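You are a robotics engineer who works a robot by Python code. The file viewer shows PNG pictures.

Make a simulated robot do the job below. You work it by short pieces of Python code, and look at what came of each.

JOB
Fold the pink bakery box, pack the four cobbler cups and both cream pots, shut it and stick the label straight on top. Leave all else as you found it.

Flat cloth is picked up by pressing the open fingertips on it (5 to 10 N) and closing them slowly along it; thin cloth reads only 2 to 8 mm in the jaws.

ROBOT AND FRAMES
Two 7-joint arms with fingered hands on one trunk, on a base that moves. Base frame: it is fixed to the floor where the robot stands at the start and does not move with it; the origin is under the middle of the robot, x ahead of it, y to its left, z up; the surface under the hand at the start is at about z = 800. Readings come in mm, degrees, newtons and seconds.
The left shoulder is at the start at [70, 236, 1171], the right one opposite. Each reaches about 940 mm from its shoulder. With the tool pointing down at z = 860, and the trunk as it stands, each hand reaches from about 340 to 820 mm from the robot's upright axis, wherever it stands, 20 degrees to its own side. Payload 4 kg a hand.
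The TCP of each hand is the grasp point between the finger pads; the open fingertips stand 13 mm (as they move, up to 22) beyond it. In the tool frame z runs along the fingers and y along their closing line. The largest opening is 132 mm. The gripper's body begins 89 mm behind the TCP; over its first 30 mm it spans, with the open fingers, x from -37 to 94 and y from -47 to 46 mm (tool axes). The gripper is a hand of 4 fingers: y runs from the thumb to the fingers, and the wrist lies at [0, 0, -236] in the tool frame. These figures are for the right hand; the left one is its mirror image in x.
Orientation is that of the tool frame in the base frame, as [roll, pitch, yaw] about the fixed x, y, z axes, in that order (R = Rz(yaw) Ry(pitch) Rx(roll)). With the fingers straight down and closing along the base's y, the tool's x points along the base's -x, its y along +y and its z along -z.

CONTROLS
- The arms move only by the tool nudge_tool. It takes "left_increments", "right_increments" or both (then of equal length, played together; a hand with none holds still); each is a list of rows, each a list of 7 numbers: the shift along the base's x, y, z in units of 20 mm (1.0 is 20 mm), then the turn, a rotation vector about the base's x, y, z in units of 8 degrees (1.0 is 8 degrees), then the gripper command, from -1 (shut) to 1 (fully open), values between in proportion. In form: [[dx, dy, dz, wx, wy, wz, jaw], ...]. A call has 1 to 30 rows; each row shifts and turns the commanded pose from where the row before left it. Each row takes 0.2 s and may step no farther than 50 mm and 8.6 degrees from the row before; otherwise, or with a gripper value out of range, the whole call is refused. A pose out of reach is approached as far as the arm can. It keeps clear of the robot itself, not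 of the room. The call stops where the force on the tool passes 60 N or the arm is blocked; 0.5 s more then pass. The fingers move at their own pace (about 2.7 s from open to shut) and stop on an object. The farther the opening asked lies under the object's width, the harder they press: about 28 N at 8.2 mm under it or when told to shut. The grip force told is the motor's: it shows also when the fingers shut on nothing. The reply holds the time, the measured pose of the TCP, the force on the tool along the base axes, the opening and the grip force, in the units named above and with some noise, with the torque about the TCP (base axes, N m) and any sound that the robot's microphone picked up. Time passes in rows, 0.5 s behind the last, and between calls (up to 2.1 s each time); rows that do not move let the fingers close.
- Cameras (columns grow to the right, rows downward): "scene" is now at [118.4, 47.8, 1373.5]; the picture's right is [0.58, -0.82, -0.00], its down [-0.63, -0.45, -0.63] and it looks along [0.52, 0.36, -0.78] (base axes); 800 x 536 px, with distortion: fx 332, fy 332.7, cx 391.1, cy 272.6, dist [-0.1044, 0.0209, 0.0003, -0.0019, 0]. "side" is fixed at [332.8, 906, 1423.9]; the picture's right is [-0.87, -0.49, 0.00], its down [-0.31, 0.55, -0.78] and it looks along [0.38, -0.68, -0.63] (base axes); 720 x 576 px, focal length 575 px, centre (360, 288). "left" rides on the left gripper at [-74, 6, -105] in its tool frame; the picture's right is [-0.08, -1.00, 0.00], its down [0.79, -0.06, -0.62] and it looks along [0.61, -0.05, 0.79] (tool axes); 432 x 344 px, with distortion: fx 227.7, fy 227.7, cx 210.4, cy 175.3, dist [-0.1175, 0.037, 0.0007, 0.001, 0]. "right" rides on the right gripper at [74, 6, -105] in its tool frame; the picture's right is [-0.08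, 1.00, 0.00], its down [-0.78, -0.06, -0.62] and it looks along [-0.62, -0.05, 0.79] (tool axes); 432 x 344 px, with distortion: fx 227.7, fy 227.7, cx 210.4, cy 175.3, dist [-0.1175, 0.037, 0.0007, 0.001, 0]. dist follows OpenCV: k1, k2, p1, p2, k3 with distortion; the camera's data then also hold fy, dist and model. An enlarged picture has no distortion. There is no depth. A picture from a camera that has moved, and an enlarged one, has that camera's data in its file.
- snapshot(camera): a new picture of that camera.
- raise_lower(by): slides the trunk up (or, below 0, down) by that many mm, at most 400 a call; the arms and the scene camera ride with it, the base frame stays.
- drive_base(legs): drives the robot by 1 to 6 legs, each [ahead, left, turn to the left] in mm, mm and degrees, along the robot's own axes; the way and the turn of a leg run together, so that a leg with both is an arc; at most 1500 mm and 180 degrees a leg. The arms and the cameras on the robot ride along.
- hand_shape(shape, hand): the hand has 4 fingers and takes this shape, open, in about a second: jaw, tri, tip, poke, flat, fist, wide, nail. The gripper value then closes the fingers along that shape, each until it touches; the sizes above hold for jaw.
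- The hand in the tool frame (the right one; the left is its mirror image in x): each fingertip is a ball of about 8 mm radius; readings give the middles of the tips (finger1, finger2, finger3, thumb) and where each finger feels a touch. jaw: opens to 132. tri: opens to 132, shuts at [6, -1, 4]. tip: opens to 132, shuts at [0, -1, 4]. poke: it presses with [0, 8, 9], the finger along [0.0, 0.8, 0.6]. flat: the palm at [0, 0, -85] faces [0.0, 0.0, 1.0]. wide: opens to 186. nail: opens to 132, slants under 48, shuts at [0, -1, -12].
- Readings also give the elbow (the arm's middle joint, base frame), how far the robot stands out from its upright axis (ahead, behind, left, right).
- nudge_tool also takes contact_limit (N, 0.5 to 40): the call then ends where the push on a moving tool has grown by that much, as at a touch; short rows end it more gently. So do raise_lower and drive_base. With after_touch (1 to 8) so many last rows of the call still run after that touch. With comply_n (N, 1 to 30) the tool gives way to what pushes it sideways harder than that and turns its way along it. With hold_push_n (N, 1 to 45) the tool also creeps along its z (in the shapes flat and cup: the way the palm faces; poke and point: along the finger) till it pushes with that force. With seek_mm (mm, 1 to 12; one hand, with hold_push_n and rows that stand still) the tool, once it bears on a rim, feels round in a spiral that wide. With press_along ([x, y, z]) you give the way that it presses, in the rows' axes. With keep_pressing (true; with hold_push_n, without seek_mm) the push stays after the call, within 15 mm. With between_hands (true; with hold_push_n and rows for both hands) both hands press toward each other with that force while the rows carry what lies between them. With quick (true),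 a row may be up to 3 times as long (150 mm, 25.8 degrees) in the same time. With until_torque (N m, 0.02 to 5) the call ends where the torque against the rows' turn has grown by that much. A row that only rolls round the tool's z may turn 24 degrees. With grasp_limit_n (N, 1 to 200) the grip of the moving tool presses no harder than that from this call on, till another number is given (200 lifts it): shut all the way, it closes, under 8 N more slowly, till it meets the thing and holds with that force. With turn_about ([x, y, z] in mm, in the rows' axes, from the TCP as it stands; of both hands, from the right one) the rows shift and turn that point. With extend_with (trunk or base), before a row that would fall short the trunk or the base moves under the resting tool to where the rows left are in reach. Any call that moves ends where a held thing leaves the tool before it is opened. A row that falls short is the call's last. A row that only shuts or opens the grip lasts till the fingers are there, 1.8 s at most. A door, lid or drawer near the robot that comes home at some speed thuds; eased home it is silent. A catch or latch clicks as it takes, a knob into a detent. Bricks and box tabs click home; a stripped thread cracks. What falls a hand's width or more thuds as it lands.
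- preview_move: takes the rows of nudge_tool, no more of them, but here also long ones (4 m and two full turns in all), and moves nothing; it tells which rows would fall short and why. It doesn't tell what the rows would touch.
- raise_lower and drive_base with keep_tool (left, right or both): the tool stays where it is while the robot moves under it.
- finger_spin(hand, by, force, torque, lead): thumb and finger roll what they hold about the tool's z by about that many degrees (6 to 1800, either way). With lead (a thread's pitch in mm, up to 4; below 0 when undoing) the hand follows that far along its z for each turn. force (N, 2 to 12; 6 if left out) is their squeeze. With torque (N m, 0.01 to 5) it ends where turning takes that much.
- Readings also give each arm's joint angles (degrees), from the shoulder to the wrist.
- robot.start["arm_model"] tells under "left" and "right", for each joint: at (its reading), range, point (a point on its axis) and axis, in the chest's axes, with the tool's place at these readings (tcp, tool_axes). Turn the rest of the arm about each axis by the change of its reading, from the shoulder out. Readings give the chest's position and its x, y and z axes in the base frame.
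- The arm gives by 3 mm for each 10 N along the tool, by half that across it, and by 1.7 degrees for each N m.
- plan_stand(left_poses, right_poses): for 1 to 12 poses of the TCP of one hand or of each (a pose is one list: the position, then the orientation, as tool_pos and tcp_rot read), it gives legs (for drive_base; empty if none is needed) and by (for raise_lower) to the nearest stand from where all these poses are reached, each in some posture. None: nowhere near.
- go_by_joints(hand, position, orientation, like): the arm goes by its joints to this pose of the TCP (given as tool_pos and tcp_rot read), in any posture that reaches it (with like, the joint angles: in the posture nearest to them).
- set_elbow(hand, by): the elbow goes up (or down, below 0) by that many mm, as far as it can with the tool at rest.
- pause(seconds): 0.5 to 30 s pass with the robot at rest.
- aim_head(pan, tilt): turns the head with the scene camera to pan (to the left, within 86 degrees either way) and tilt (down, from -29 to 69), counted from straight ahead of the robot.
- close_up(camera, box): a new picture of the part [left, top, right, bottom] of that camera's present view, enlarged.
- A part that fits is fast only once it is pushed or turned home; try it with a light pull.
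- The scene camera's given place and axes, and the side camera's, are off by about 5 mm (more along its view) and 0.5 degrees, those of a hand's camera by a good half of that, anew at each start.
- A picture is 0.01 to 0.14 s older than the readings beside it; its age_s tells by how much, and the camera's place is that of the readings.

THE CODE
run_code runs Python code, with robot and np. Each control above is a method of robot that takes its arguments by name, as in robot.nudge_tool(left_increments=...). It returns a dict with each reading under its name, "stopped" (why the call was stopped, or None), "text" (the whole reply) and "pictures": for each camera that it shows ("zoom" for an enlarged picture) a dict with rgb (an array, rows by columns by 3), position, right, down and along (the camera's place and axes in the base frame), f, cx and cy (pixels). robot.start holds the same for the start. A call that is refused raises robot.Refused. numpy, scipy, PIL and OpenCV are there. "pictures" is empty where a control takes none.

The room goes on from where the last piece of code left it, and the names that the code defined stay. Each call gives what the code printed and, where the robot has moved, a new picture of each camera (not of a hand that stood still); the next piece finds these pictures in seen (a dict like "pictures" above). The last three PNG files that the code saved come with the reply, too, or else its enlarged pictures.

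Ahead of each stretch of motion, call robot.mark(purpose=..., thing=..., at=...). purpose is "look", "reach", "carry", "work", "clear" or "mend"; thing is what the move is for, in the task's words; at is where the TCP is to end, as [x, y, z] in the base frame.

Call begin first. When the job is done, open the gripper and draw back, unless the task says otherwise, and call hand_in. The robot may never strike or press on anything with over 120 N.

Request:
begin()

```text
The code runs in /workdir/runs/start0.
clock: 0.0
left_tool_pos: [362.6, 426.8, 968.5]
left_tcp_rot: [-179.9, 0.0, 179.9]
left_wrist_force: [-0.7, -0.1, -0.7]
left_torque: [0.01, -0.01, 0.0]
left_gripper_width: 131.6
left_gripper_force: 0.0
left_shape: jaw
left_fingertips: [[-22.3, 73.9, 5.2], [-0.1, 73.9, 4.5], [23.1, 73.6, 4.4], [0.4, -75.5, 4.3]]
left_joint angles: [1.1, 127.9, -4.6, 129.7, -61.5, 26.3, -135.5]
left_elbow: [95.3, 511.9, 1383.7]
right_tool_pos: [560.4, 27.1, 1003.5]
right_tcp_rot: [-179.9, -0.1, 180.0]
right_wrist_force: [-0.1, 0.4, -0.4]
right_torque: [0.0, -0.01, 0.0]
right_gripper_width: 132.0
right_gripper_force: 0.0
right_shape: jaw
right_fingertips: [[22.9, 73.8, 5.5], [0.0, 73.9, 5.2], [-22.9, 74.4, 3.9], [-1.0, -75.4, 3.2]]
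right_joint angles: [117.0, 0.5, -105.9, 72.8, -83.7, 30.2, 70.2]
right_elbow: [383.4, -207.8, 1319.6]
trunk travel left (down, up): [-650.0, 290.0]
robot x, y, heading: [3.2, 1.8, -0.0]
stands out: [610.0, 288.0, 598.0, 298.0]
chest position: [3.3, 1.6, 1170.0]
chest axes: [[1.0, 0.0, -0.003], [0.0, 1.0, -0.0018], [0.003, 0.0018, 1.0]]
head pan, tilt: [35.2, 50.7]
at 0 s; pictures: scene, right, left, side
```

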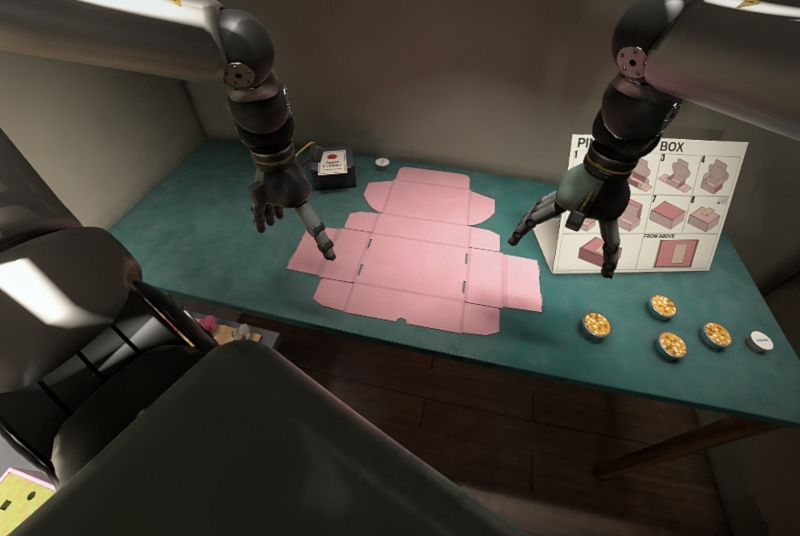

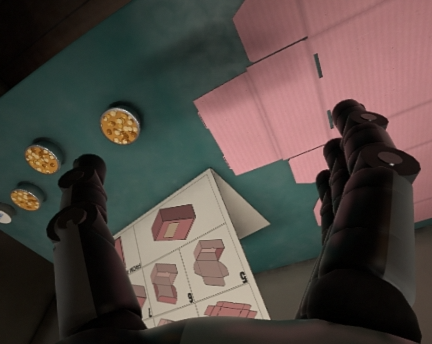

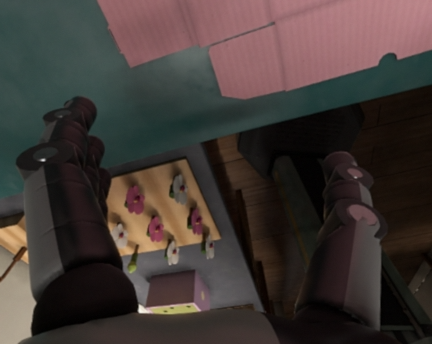

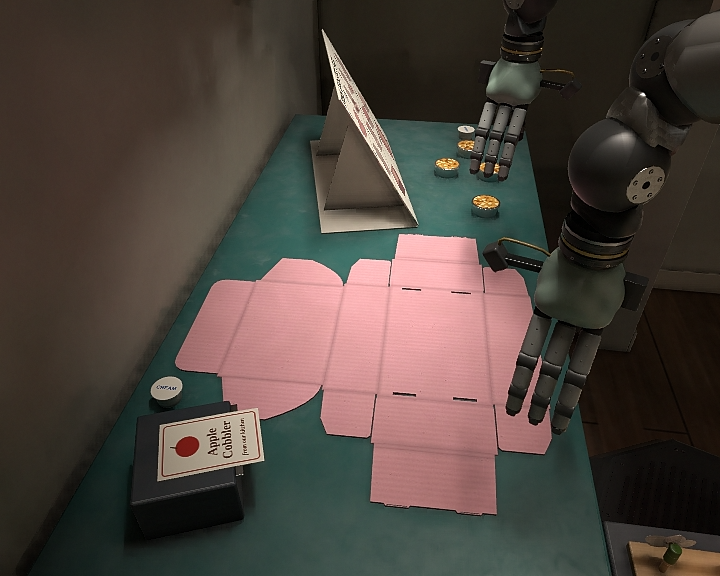

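```python
import json
print(robot.start.keys())
print(robot.start['arm_model'])
from PIL import Image
def sv(p,name):
    Image.fromarray(p['rgb']).save(name)
r=robot.close_up(camera='scene',box=[530,120,760,290]); z1=r['pictures']['zoom']; print({k:v for k,v in z1.items() if k!='rgb'}, z1['rgb'].shape)
r=robot.close_up(camera='scene',box=[270,150,560,345]); z2=r['pictures']['zoom']
r=robot.close_up(camera='right',box=[100,160,290,344]); z3=r['pictures']['zoom']
for k,p in robot.start['pictures'].items(): print(k,{a:b for a,b in p.items() if a!='rgb'})
```

```text
dict_keys(['stopped', 'text', 'clock', 'left_tool_pos', 'left_tcp_rot', 'left_wrist_force', 'left_torque', 'left_gripper_width', 'left_gripper_force', 'left_shape', 'left_fingertips', 'left_joint angles', 'left_elbow', 'right_tool_pos', 'right_tcp_rot', 'right_wrist_force', 'right_torque', 'right_gripper_width', 'right_gripper_force', 'right_shape', 'right_fingertips', 'right_joint angles', 'right_elbow', 'trunk travel left (down, up)', 'robot x, y, heading', 'stands out', 'chest position', 'chest axes', 'head pan, tilt', 'pictures', 'arm_model'])
{'left': {'at': [1.12, 127.88, -4.6, 129.73, -61.55, 26.27, -135.5], 'range': [[-66.0, 170.0], [-23.0, 147.0], [-147.0, 147.0], [2.0, 144.0], [-84.0, 84.0], [-115.0, 115.0], [-172.0, 172.0]], 'point': [[66.4, 160.2, 0.8], [66.4, 233.4, 0.9], [65.0, 315.5, 65.0], [92.9, 508.7, 213.4], [330.1, 398.2, 108.4], [354.9, 423.2, 38.2], [355.1, 423.3, -16.8]], 'axis': [[0.0, -1.0, -0.0018], [0.9997, 0.0, 0.0226], [0.0139, -0.7882, -0.6153], [-0.0625, 0.6135, -0.7873], [-0.6272, -0.6377, -0.4472], [-0.7123, 0.7018, -0.0018], [-0.0048, -0.0023, 1.0]], 'slides': [False, False, False, False, False, False, False], 'tcp': [356.0, 423.7, -198.1], 'tool_axes': [[-1.0, 0.0013, -0.0048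], [0.0013, 1.0, 0.0024], [0.0048, 0.0023, -1.0]]}, 'right': {'at': [117.0, 0.52, -105.86, 72.77, -83.66, 30.2, 70.17], 'range': [[-66.0, 170.0], [-23.0, 147.0], [-147.0, 147.0], [2.0, 144.0], [-84.0, 84.0], [-115.0, 115.0], [-172.0, 172.0]], 'point': [[66.4, -164.4, 0.2], [66.4, -237.6, 0.1], [159.1, -238.7, 47.6], [379.6, -210.9, 151.2], [514.3, 36.6, 141.5], [551.8, 23.3, 73.8], [552.1, 23.5, 18.8]], 'axis': [[0.0, -1.0, -0.0018], [0.4567, 0.0016, -0.8896], [0.8896, -0.0099, 0.4567], [-0.4371, 0.2717, 0.8574], [0.8104, -0.2945, 0.5065], [0.3395, 0.9406, 0.0037], [0.005, 0.0022, -1.0]], 'slides': [False, False, False, False, False, False, False], 'tcp': [553.0, 23.8, -162.5], 'tool_axes': [[-1.0, 0.0003, -0.005], [0.0003, 1.0, 0.0022], [0.005, 0.0022, -1.0]]}}
{'position': array([ 118.4,   47.8, 1373.5]), 'right': array([ 5.764e-01, -8.172e-01, -3.000e-04]), 'down': array([-0.634 , -0.447 , -0.6311]), 'along': array([ 0.5156,  0.3639, -0.7757]), 'f': 917.8, 'cx': -383.2, 'cy': 483.4, 'age_s': 0.035} (538, 800, 3)
scene {'position': array([ 118.4,   47.8, 1373.5]), 'right': array([ 5.764e-01, -8.172e-01, -3.000e-04]), 'down': array([-0.634 , -0.447 , -0.6311]), 'along': array([ 0.5156,  0.3639, -0.7757]), 'f': 332.0, 'cx': 391.1, 'cy': 272.6, 'fy': 332.7, 'dist': array([-0.1044,  0.0209,  0.0003, -0.0019,  0.    ]), 'model': 'radial', 'age_s': 0.035}
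right {'position': array([ 484.1,   33.9, 1109.3]), 'right': array([ 0.0783,  0.997 , -0.0023]), 'down': array([ 0.7855, -0.0603,  0.6159]), 'along': array([ 0.6139, -0.05  , -0.7878]), 'f': 227.7, 'cx': 210.4, 'cy': 175.3, 'fy': 227.7, 'dist': array([-0.1175,  0.037 ,  0.0007,  0.001 ,  0.    ]), 'model': 'radial', 'age_s': 0.023}
left {'position': array([ 437.2,  434.1, 1073. ]), 'right': array([ 7.650e-02, -9.971e-01,  9.000e-04]), 'down': array([-0.7851, -0.0597,  0.6165]), 'along': array([-0.6146, -0.0478, -0.7874]), 'f': 227.7, 'cx': 210.4, 'cy': 175.3, 'fy': 227.7, 'dist': array([-0.1175,  0.037 ,  0.0007,  0.001 ,  0.    ]), 'model': 'radial', 'age_s': 0.022}
side {'position': array([ 332.8,  906. , 1423.9]), 'right': array([-0.8745, -0.4851,  0.    ]), 'down': array([-0.3055,  0.5508, -0.7767]), 'along': array([ 0.3767, -0.6792, -0.6299]), 'f': 575.2, 'cx': 360.0, 'cy': 288.0, 'age_s': 0.068}
at 0 s; pictures: 002_zoom.png, 003_zoom.png, 004_zoom.png
```

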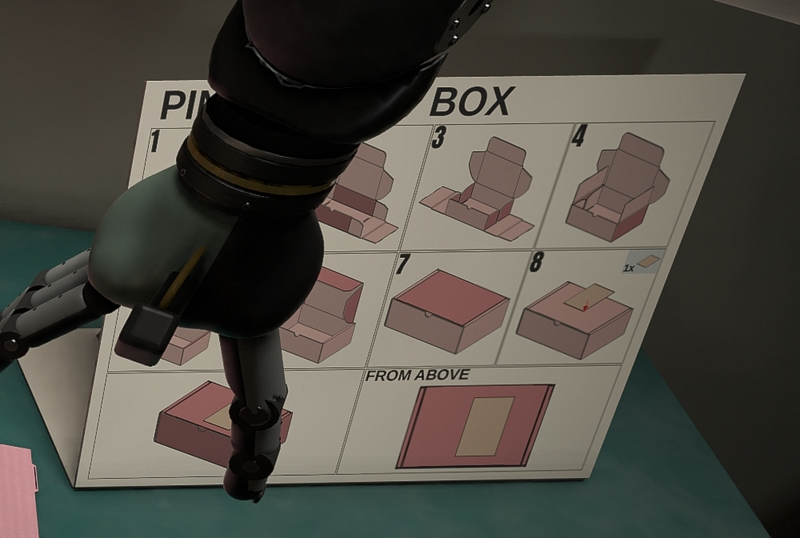

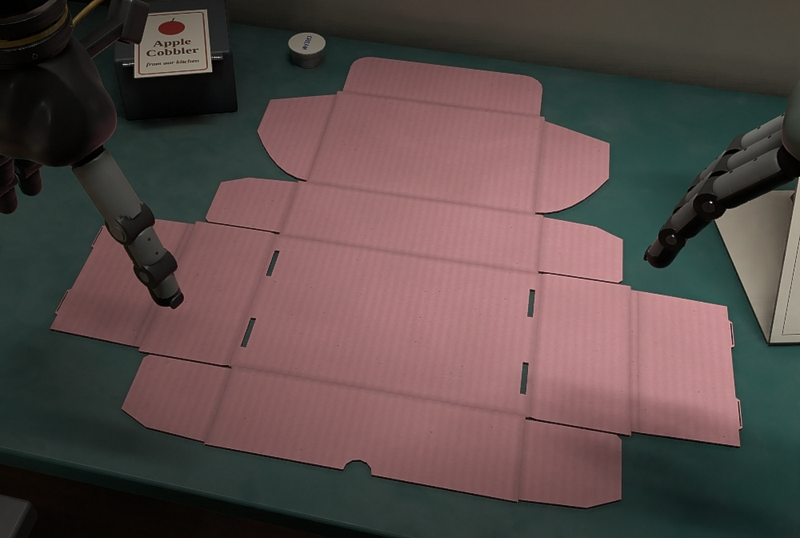

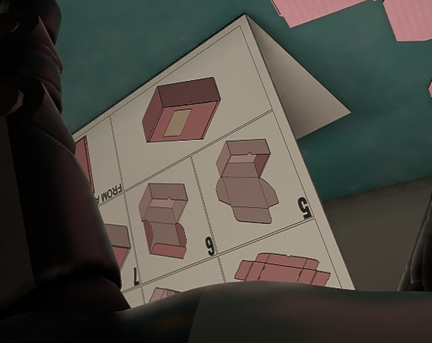

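```python
r=robot.close_up(camera='scene',box=[620,150,745,240]); za=r['pictures']['zoom']
r=robot.close_up(camera='scene',box=[550,190,725,280]); zb=r['pictures']['zoom']
r=robot.close_up(camera='right',box=[135,230,275,330]); zc=r['pictures']['zoom']
```

```text
at 0 s; pictures: 005_zoom.png, 006_zoom.png, 007_zoom.png
```

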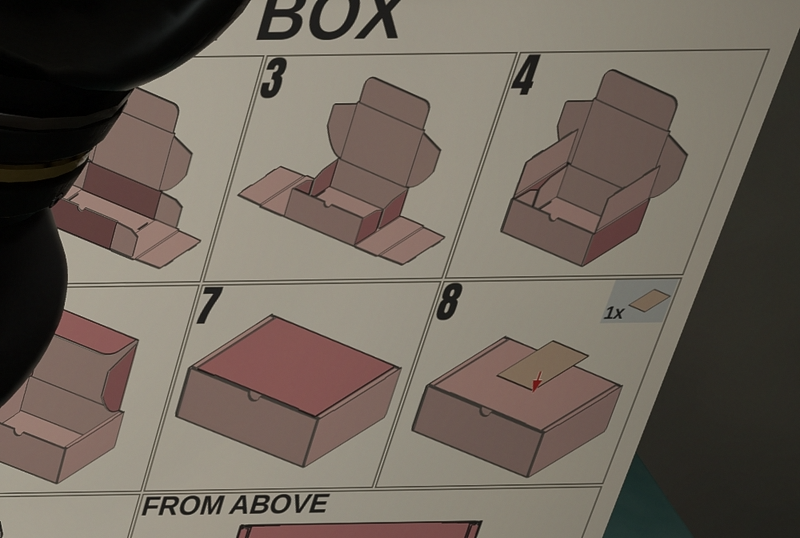

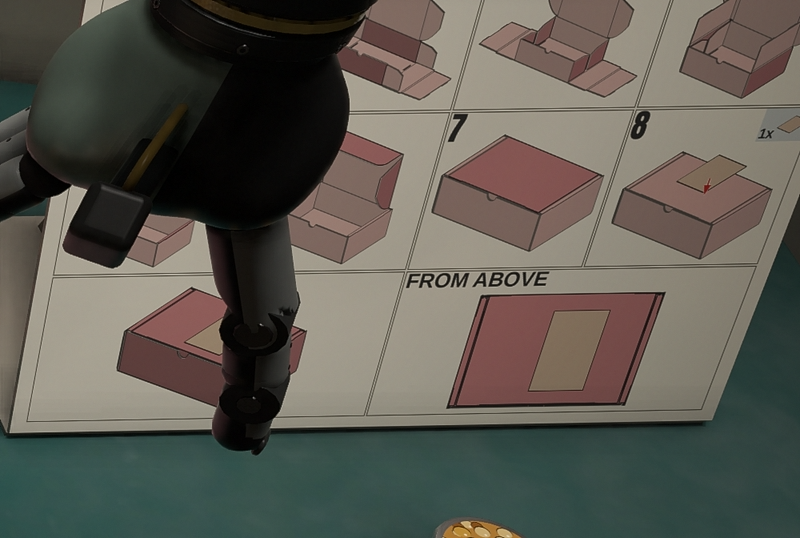

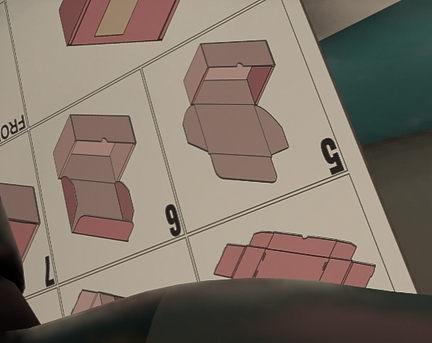

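```python
r=robot.close_up(camera='side',box=[300,215,570,430]); s1=r['pictures']['zoom']
r=robot.close_up(camera='side',box=[300,340,570,550]); s2=r['pictures']['zoom']
r=robot.close_up(camera='side',box=[110,360,330,550]); s3=r['pictures']['zoom']
```

```text
at 0 s; pictures: 008_zoom.png, 009_zoom.png, 010_zoom.png
```

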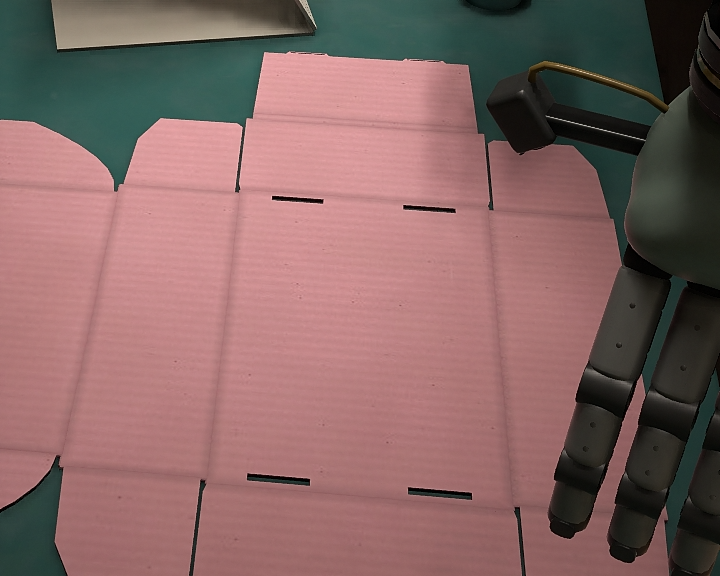

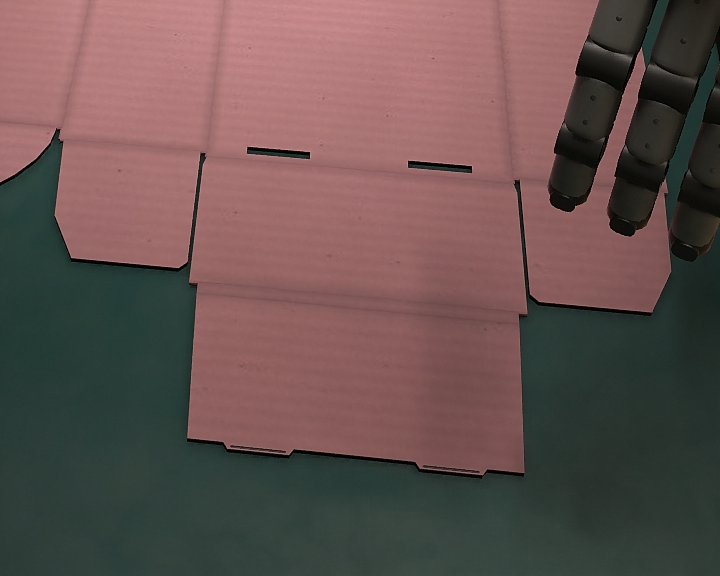

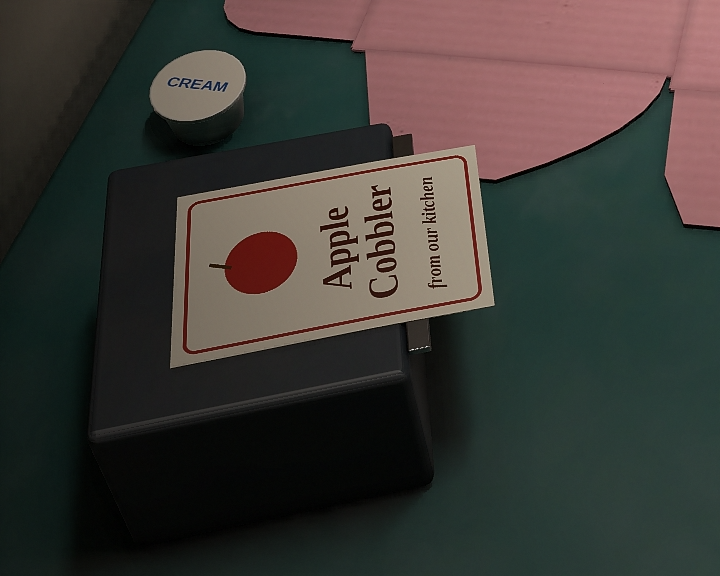

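```python
import cv2
from scipy.spatial.transform import Rotation as Rot
from PIL import Image, ImageDraw
def Kd(p):
    K=np.array([[p['f'],0,p['cx']],[0,p.get('fy',p['f']),p['cy']],[0,0,1.]]); d=np.array(p.get('dist',np.zeros(5)),float)
    return K,d
def Rc(p):
    R=np.array([p['right'],p['down'],p['along']],float)
    u,s,vt=np.linalg.svd(R); return u@vt
def proj(p,P):
    P=np.atleast_2d(np.array(P,float)); c=(P-p['position'])@Rc(p).T
    K,d=Kd(p); x=c[:,0]/c[:,2]; y=c[:,1]/c[:,2]; r2=x*x+y*y
    k=1+d[0]*r2+d[1]*r2**2+d[4]*r2**3
    xd=x*k+2*d[2]*x*y+d[3]*(r2+2*x*x); yd=y*k+d[2]*(r2+2*y*y)+2*d[3]*x*y
    o=np.stack([K[0,0]*xd+K[0,2],K[1,1]*yd+K[1,2]],1); o[c[:,2]<=0]=-1e4
    return o
def ray(p,uv):
    K,d=Kd(p); uv=np.array(uv,float).reshape(-1,1,2)
    n=cv2.undistortPointsIter(uv,K,d,None,None,(cv2.TERM_CRITERIA_COUNT|cv2.TERM_CRITERIA_EPS,50,1e-9)).reshape(-1,2)
    v=np.c_[n,np.ones(len(n))]@Rc(p); return v/np.linalg.norm(v,axis=1)[:,None]
def bp(p,uv,z):
    v=ray(p,uv); t=(z-p['position'][2])/v[:,2]; o=p['position']+v*t[:,None]
    return o[0] if np.ndim(uv)==1 else o
def tri(obs):
    A=np.zeros((3,3));b=np.zeros(3)
    for p,uv in obs:
        v=ray(p,uv)[0]; M=np.eye(3)-np.outer(v,v); A+=M; b+=M@p['position']
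    X=np.linalg.solve(A,b)
    e=[np.linalg.norm(np.cross(X-p['position'],ray(p,uv)[0])) for p,uv in obs]
    return X,np.round(e,1)
def rect(p,z,x0,x1,y0,y1,s=1.0,grid=50):
    # top view: up = +x, left = +y
    H=int((x1-x0)*s);W=int((y1-y0)*s)
    xs=x1-(np.arange(H)+.5)/s; ys=y1-(np.arange(W)+.5)/s
    X,Y=np.meshgrid(xs,ys,indexing='ij')
    uv=proj(p,np.c_[X.ravel(),Y.ravel(),np.full(X.size,z)]).astype(np.float32)
    im=cv2.remap(p['rgb'],uv[:,0].reshape(H,W),uv[:,1].reshape(H,W),cv2.INTER_CUBIC)
    im=np.ascontiguousarray(im)
    if grid:
        for x in range(int(np.ceil(x0/grid))*grid,int(x1),grid):
            r=int((x1-x)*s); cv2.line(im,(0,r),(12,r),(255,255,0),1); cv2.putText(im,str(x),(14,r+4),0,.35,(255,255,0),1)
        for y in range(int(np.ceil(y0/grid))*grid,int(y1),grid):
            c=int((y1-y)*s); cv2.line(im,(c,0),(c,12),(255,255,0),1); cv2.putText(im,str(y),(c-10,24),0,.35,(255,255,0),1)
    return im
P0=robot.start['pictures']
Image.fromarray(rect(P0['scene'],802,100,1100,-600,900,0.8,100)).save('a.png')
Image.fromarray(rect(P0['side'],802,100,1100,-600,900,0.8,100)).save('b.png')
# triangulate corners
pairs={'slotRR_far':((532,290),(273,198)),'slotRF_near':((523,393),(455,210)),'slotLR_far':((276,251),(248,477)),'slotLF_near':((244,346),(472,496))}
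for k,(a,b) in pairs.items(): print(k,tri([(z2,a),(s1,b)]))
```

```text
slotRR_far (array([641.09106193, 202.85849368, 804.34810625]), array([1.9, 1.9]))
slotRF_near (array([535.52604714, 158.18157907, 805.49097605]), array([3., 3.]))
slotLR_far (array([552.80906562, 416.21388833, 801.41338209]), array([1.8, 1.8]))
slotLF_near (array([447.09334925, 370.5672453 , 801.78418265]), array([3.8, 3.8]))
at 0 s; pictures: a.png, b.png
```

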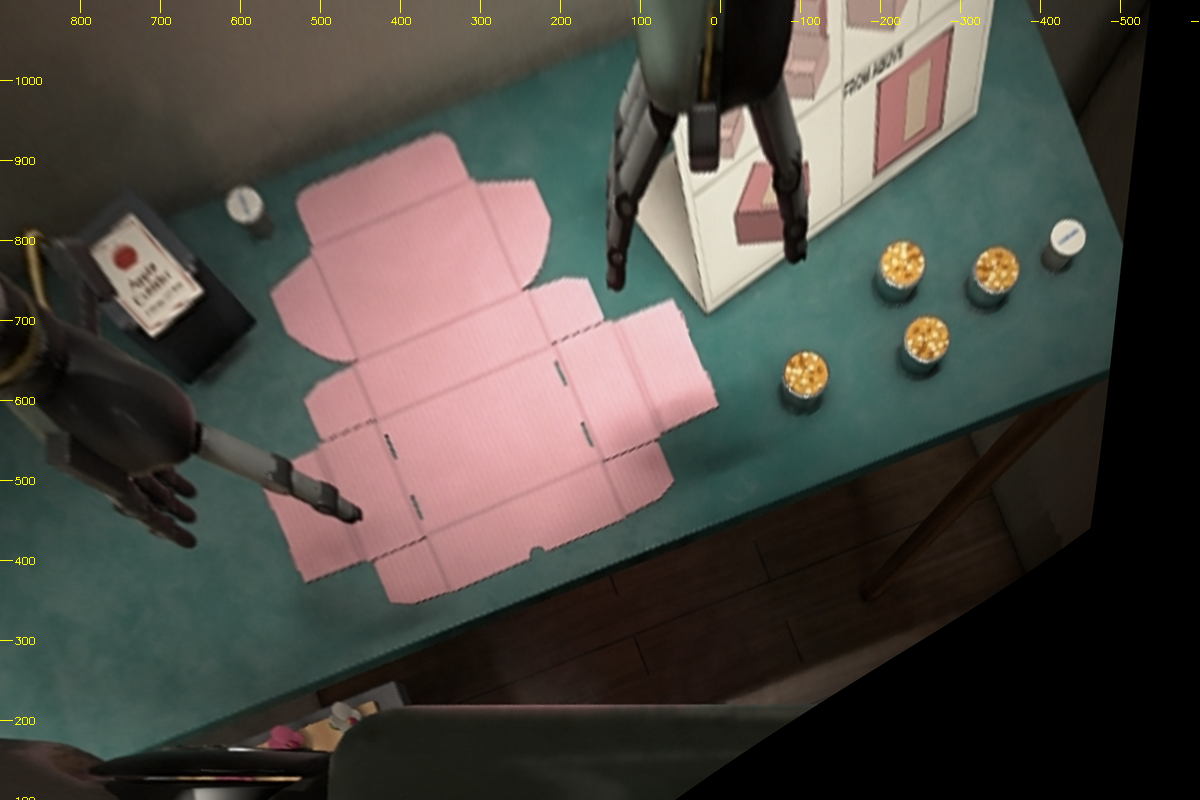

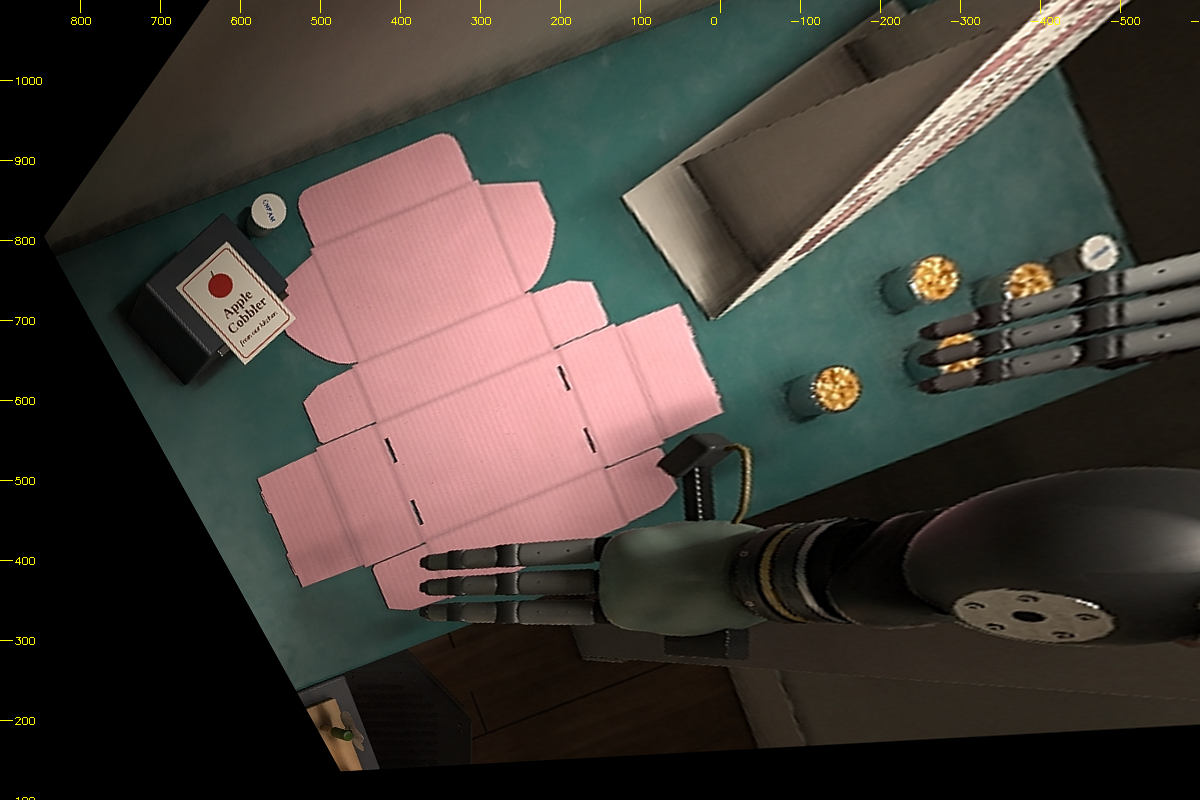

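```python
def rectf(p,z,O,ang,u0,u1,v0,v1,s=2.0,grid=20):
    a=np.radians(ang); U=np.array([np.cos(a),np.sin(a),0]); V=np.array([-np.sin(a),np.cos(a),0])
    H=int((u1-u0)*s);W=int((v1-v0)*s)
    us=u1-(np.arange(H)+.5)/s; vs=v1-(np.arange(W)+.5)/s
    X,Y=np.meshgrid(us,vs,indexing='ij')
    P=np.array([O[0],O[1],z])+X.ravel()[:,None]*U+Y.ravel()[:,None]*V
    uv=proj(p,P).astype(np.float32)
    im=np.ascontiguousarray(cv2.remap(p['rgb'],uv[:,0].reshape(H,W),uv[:,1].reshape(H,W),cv2.INTER_CUBIC))
    if grid:
        for x in range(int(np.ceil(u0/grid))*grid,int(u1),grid):
            r=int((u1-x)*s); cv2.line(im,(0,r),(10,r),(255,255,0),1); cv2.putText(im,str(x),(12,r+4),0,.35,(255,255,0),1)
        for y in range(int(np.ceil(v0/grid))*grid,int(v1),grid):
            c=int((v1-y)*s); cv2.line(im,(c,0),(c,10),(255,255,0),1); cv2.putText(im,str(y),(c-10,22),0,.33,(255,255,0),1)
    return im
O0=np.array([544,286.]); A0=22.7
r=robot.close_up(camera='side',box=[160,220,570,530]); s4=r['pictures']['zoom']
Image.fromarray(rectf(z2,803,O0,A0,-180,400,-310,310,2.0)).save('a.png')
Image.fromarray(rectf(s4,803,O0,A0,-180,400,-310,310,2.0)).save('b.png')
```

```text
at 0 s; pictures: a.png, b.png
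```

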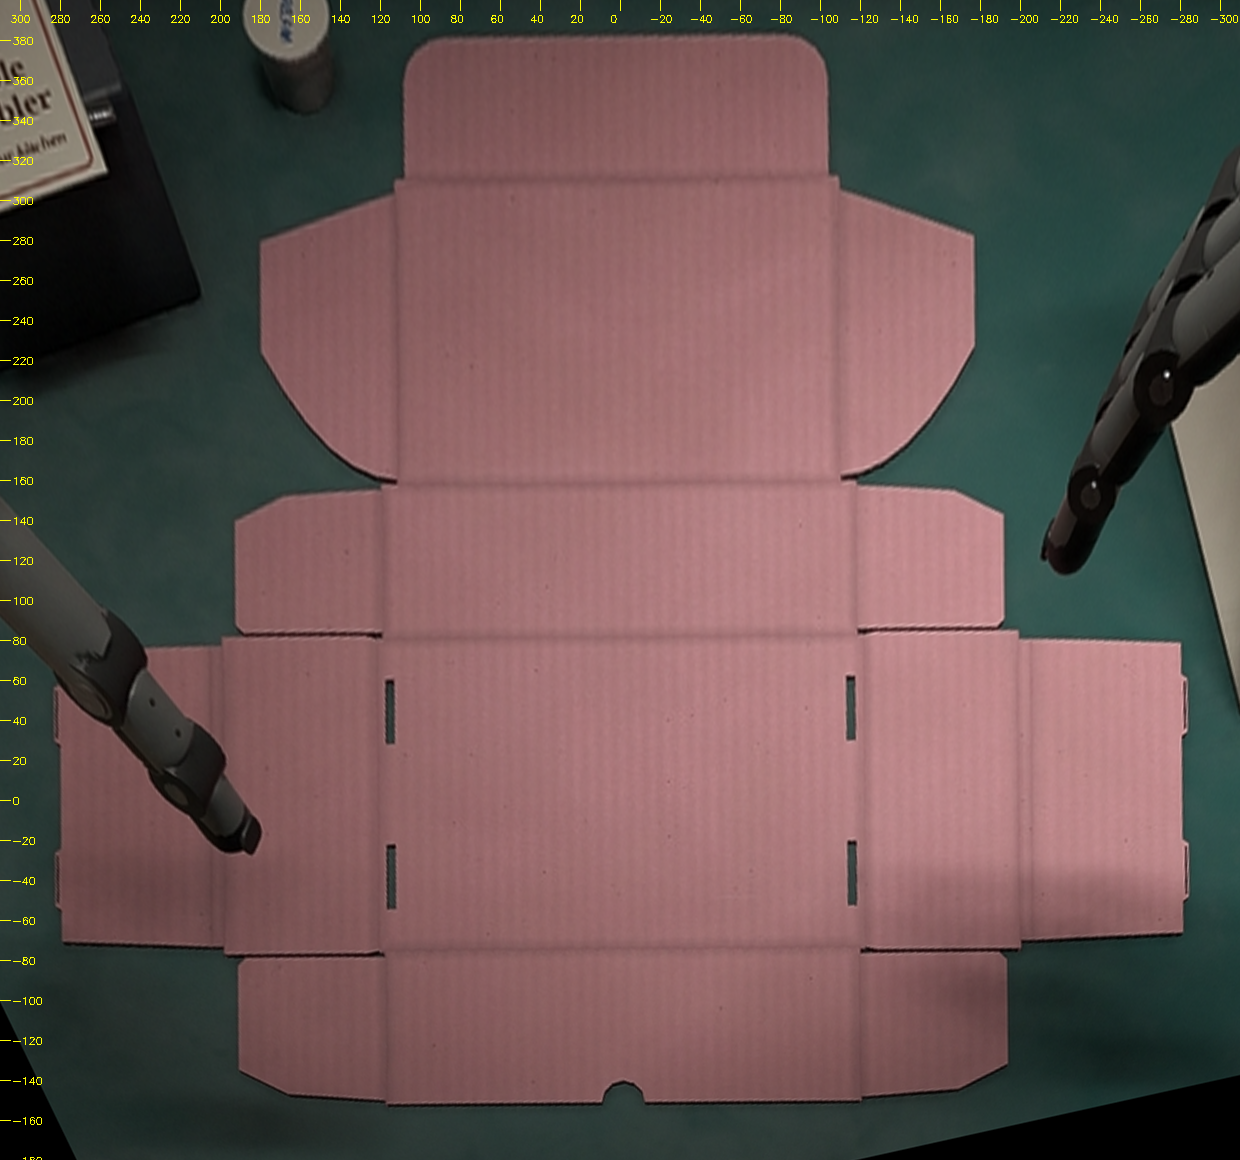

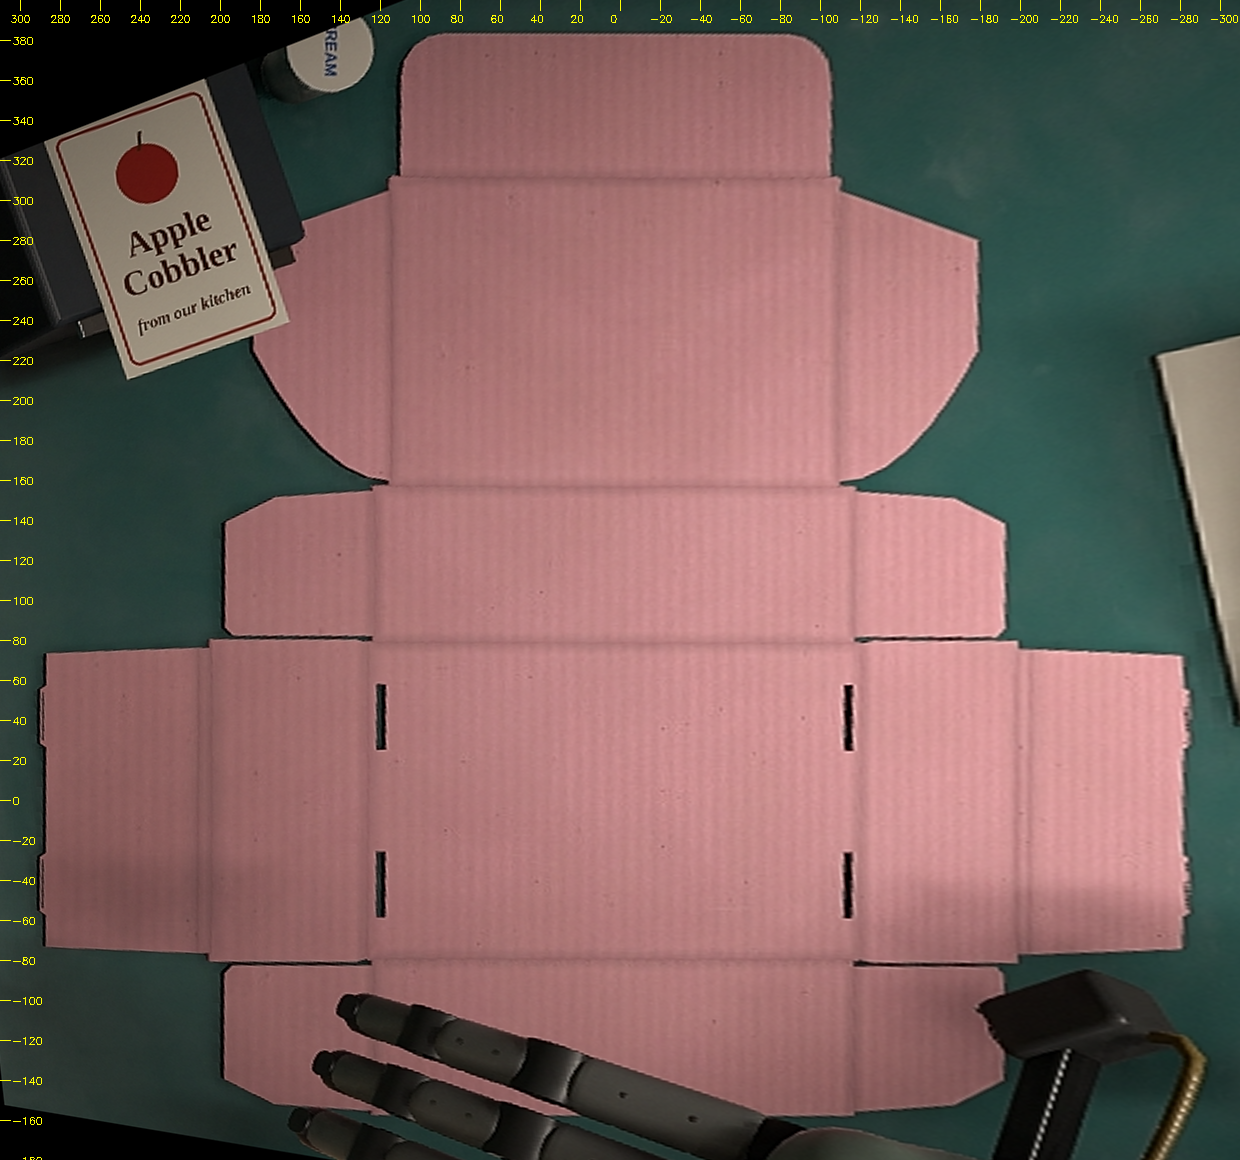

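```python
r=robot.close_up(camera='scene',box=[490,185,590,255])
r=robot.close_up(camera='scene',box=[285,205,375,270])
r=robot.close_up(camera='side',box=[490,345,610,445])
```

```text
at 0 s; pictures: 012_zoom.png, 013_zoom.png, 014_zoom.png
```

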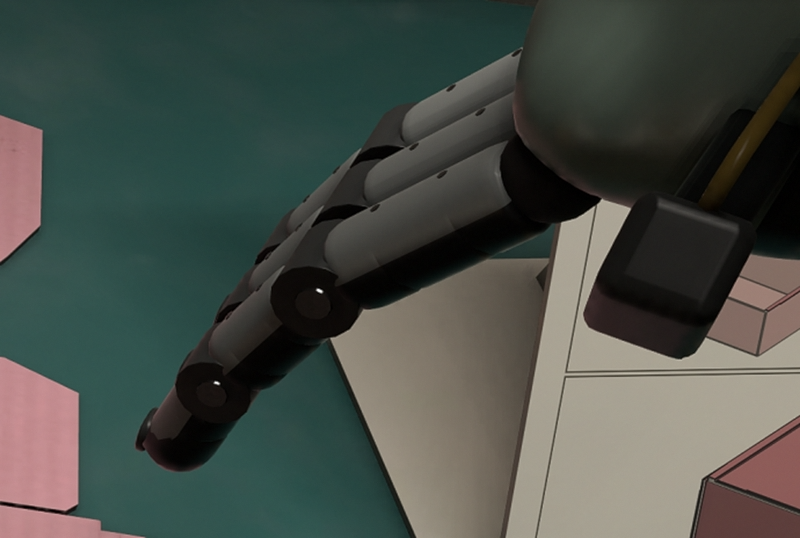

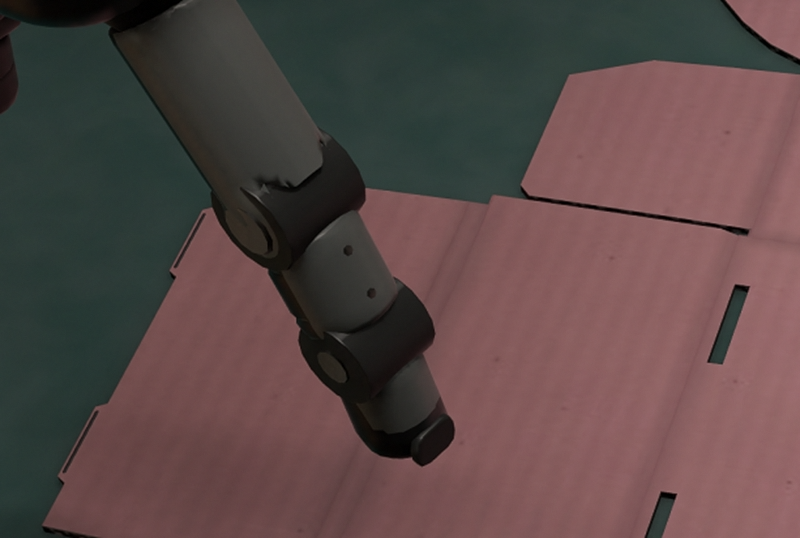

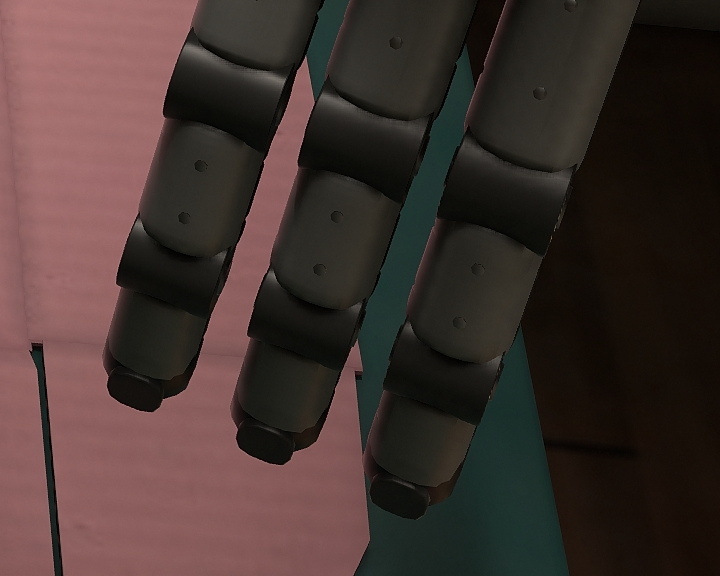

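```python
def bright(p,g=0.5):
    return (255*(p['rgb']/255.)**g).astype(np.uint8)
Image.fromarray(bright(P0['scene'])).resize((1600,1072),Image.BICUBIC).save('a.png')
Image.fromarray(bright(P0['left'])).resize((1296,1032),Image.BICUBIC).save('b.png')
Image.fromarray(bright(P0['side'])).resize((1440,1152),Image.BICUBIC).save('c.png')
```

```text
at 0 s; pictures: a.png, b.png, c.png
```

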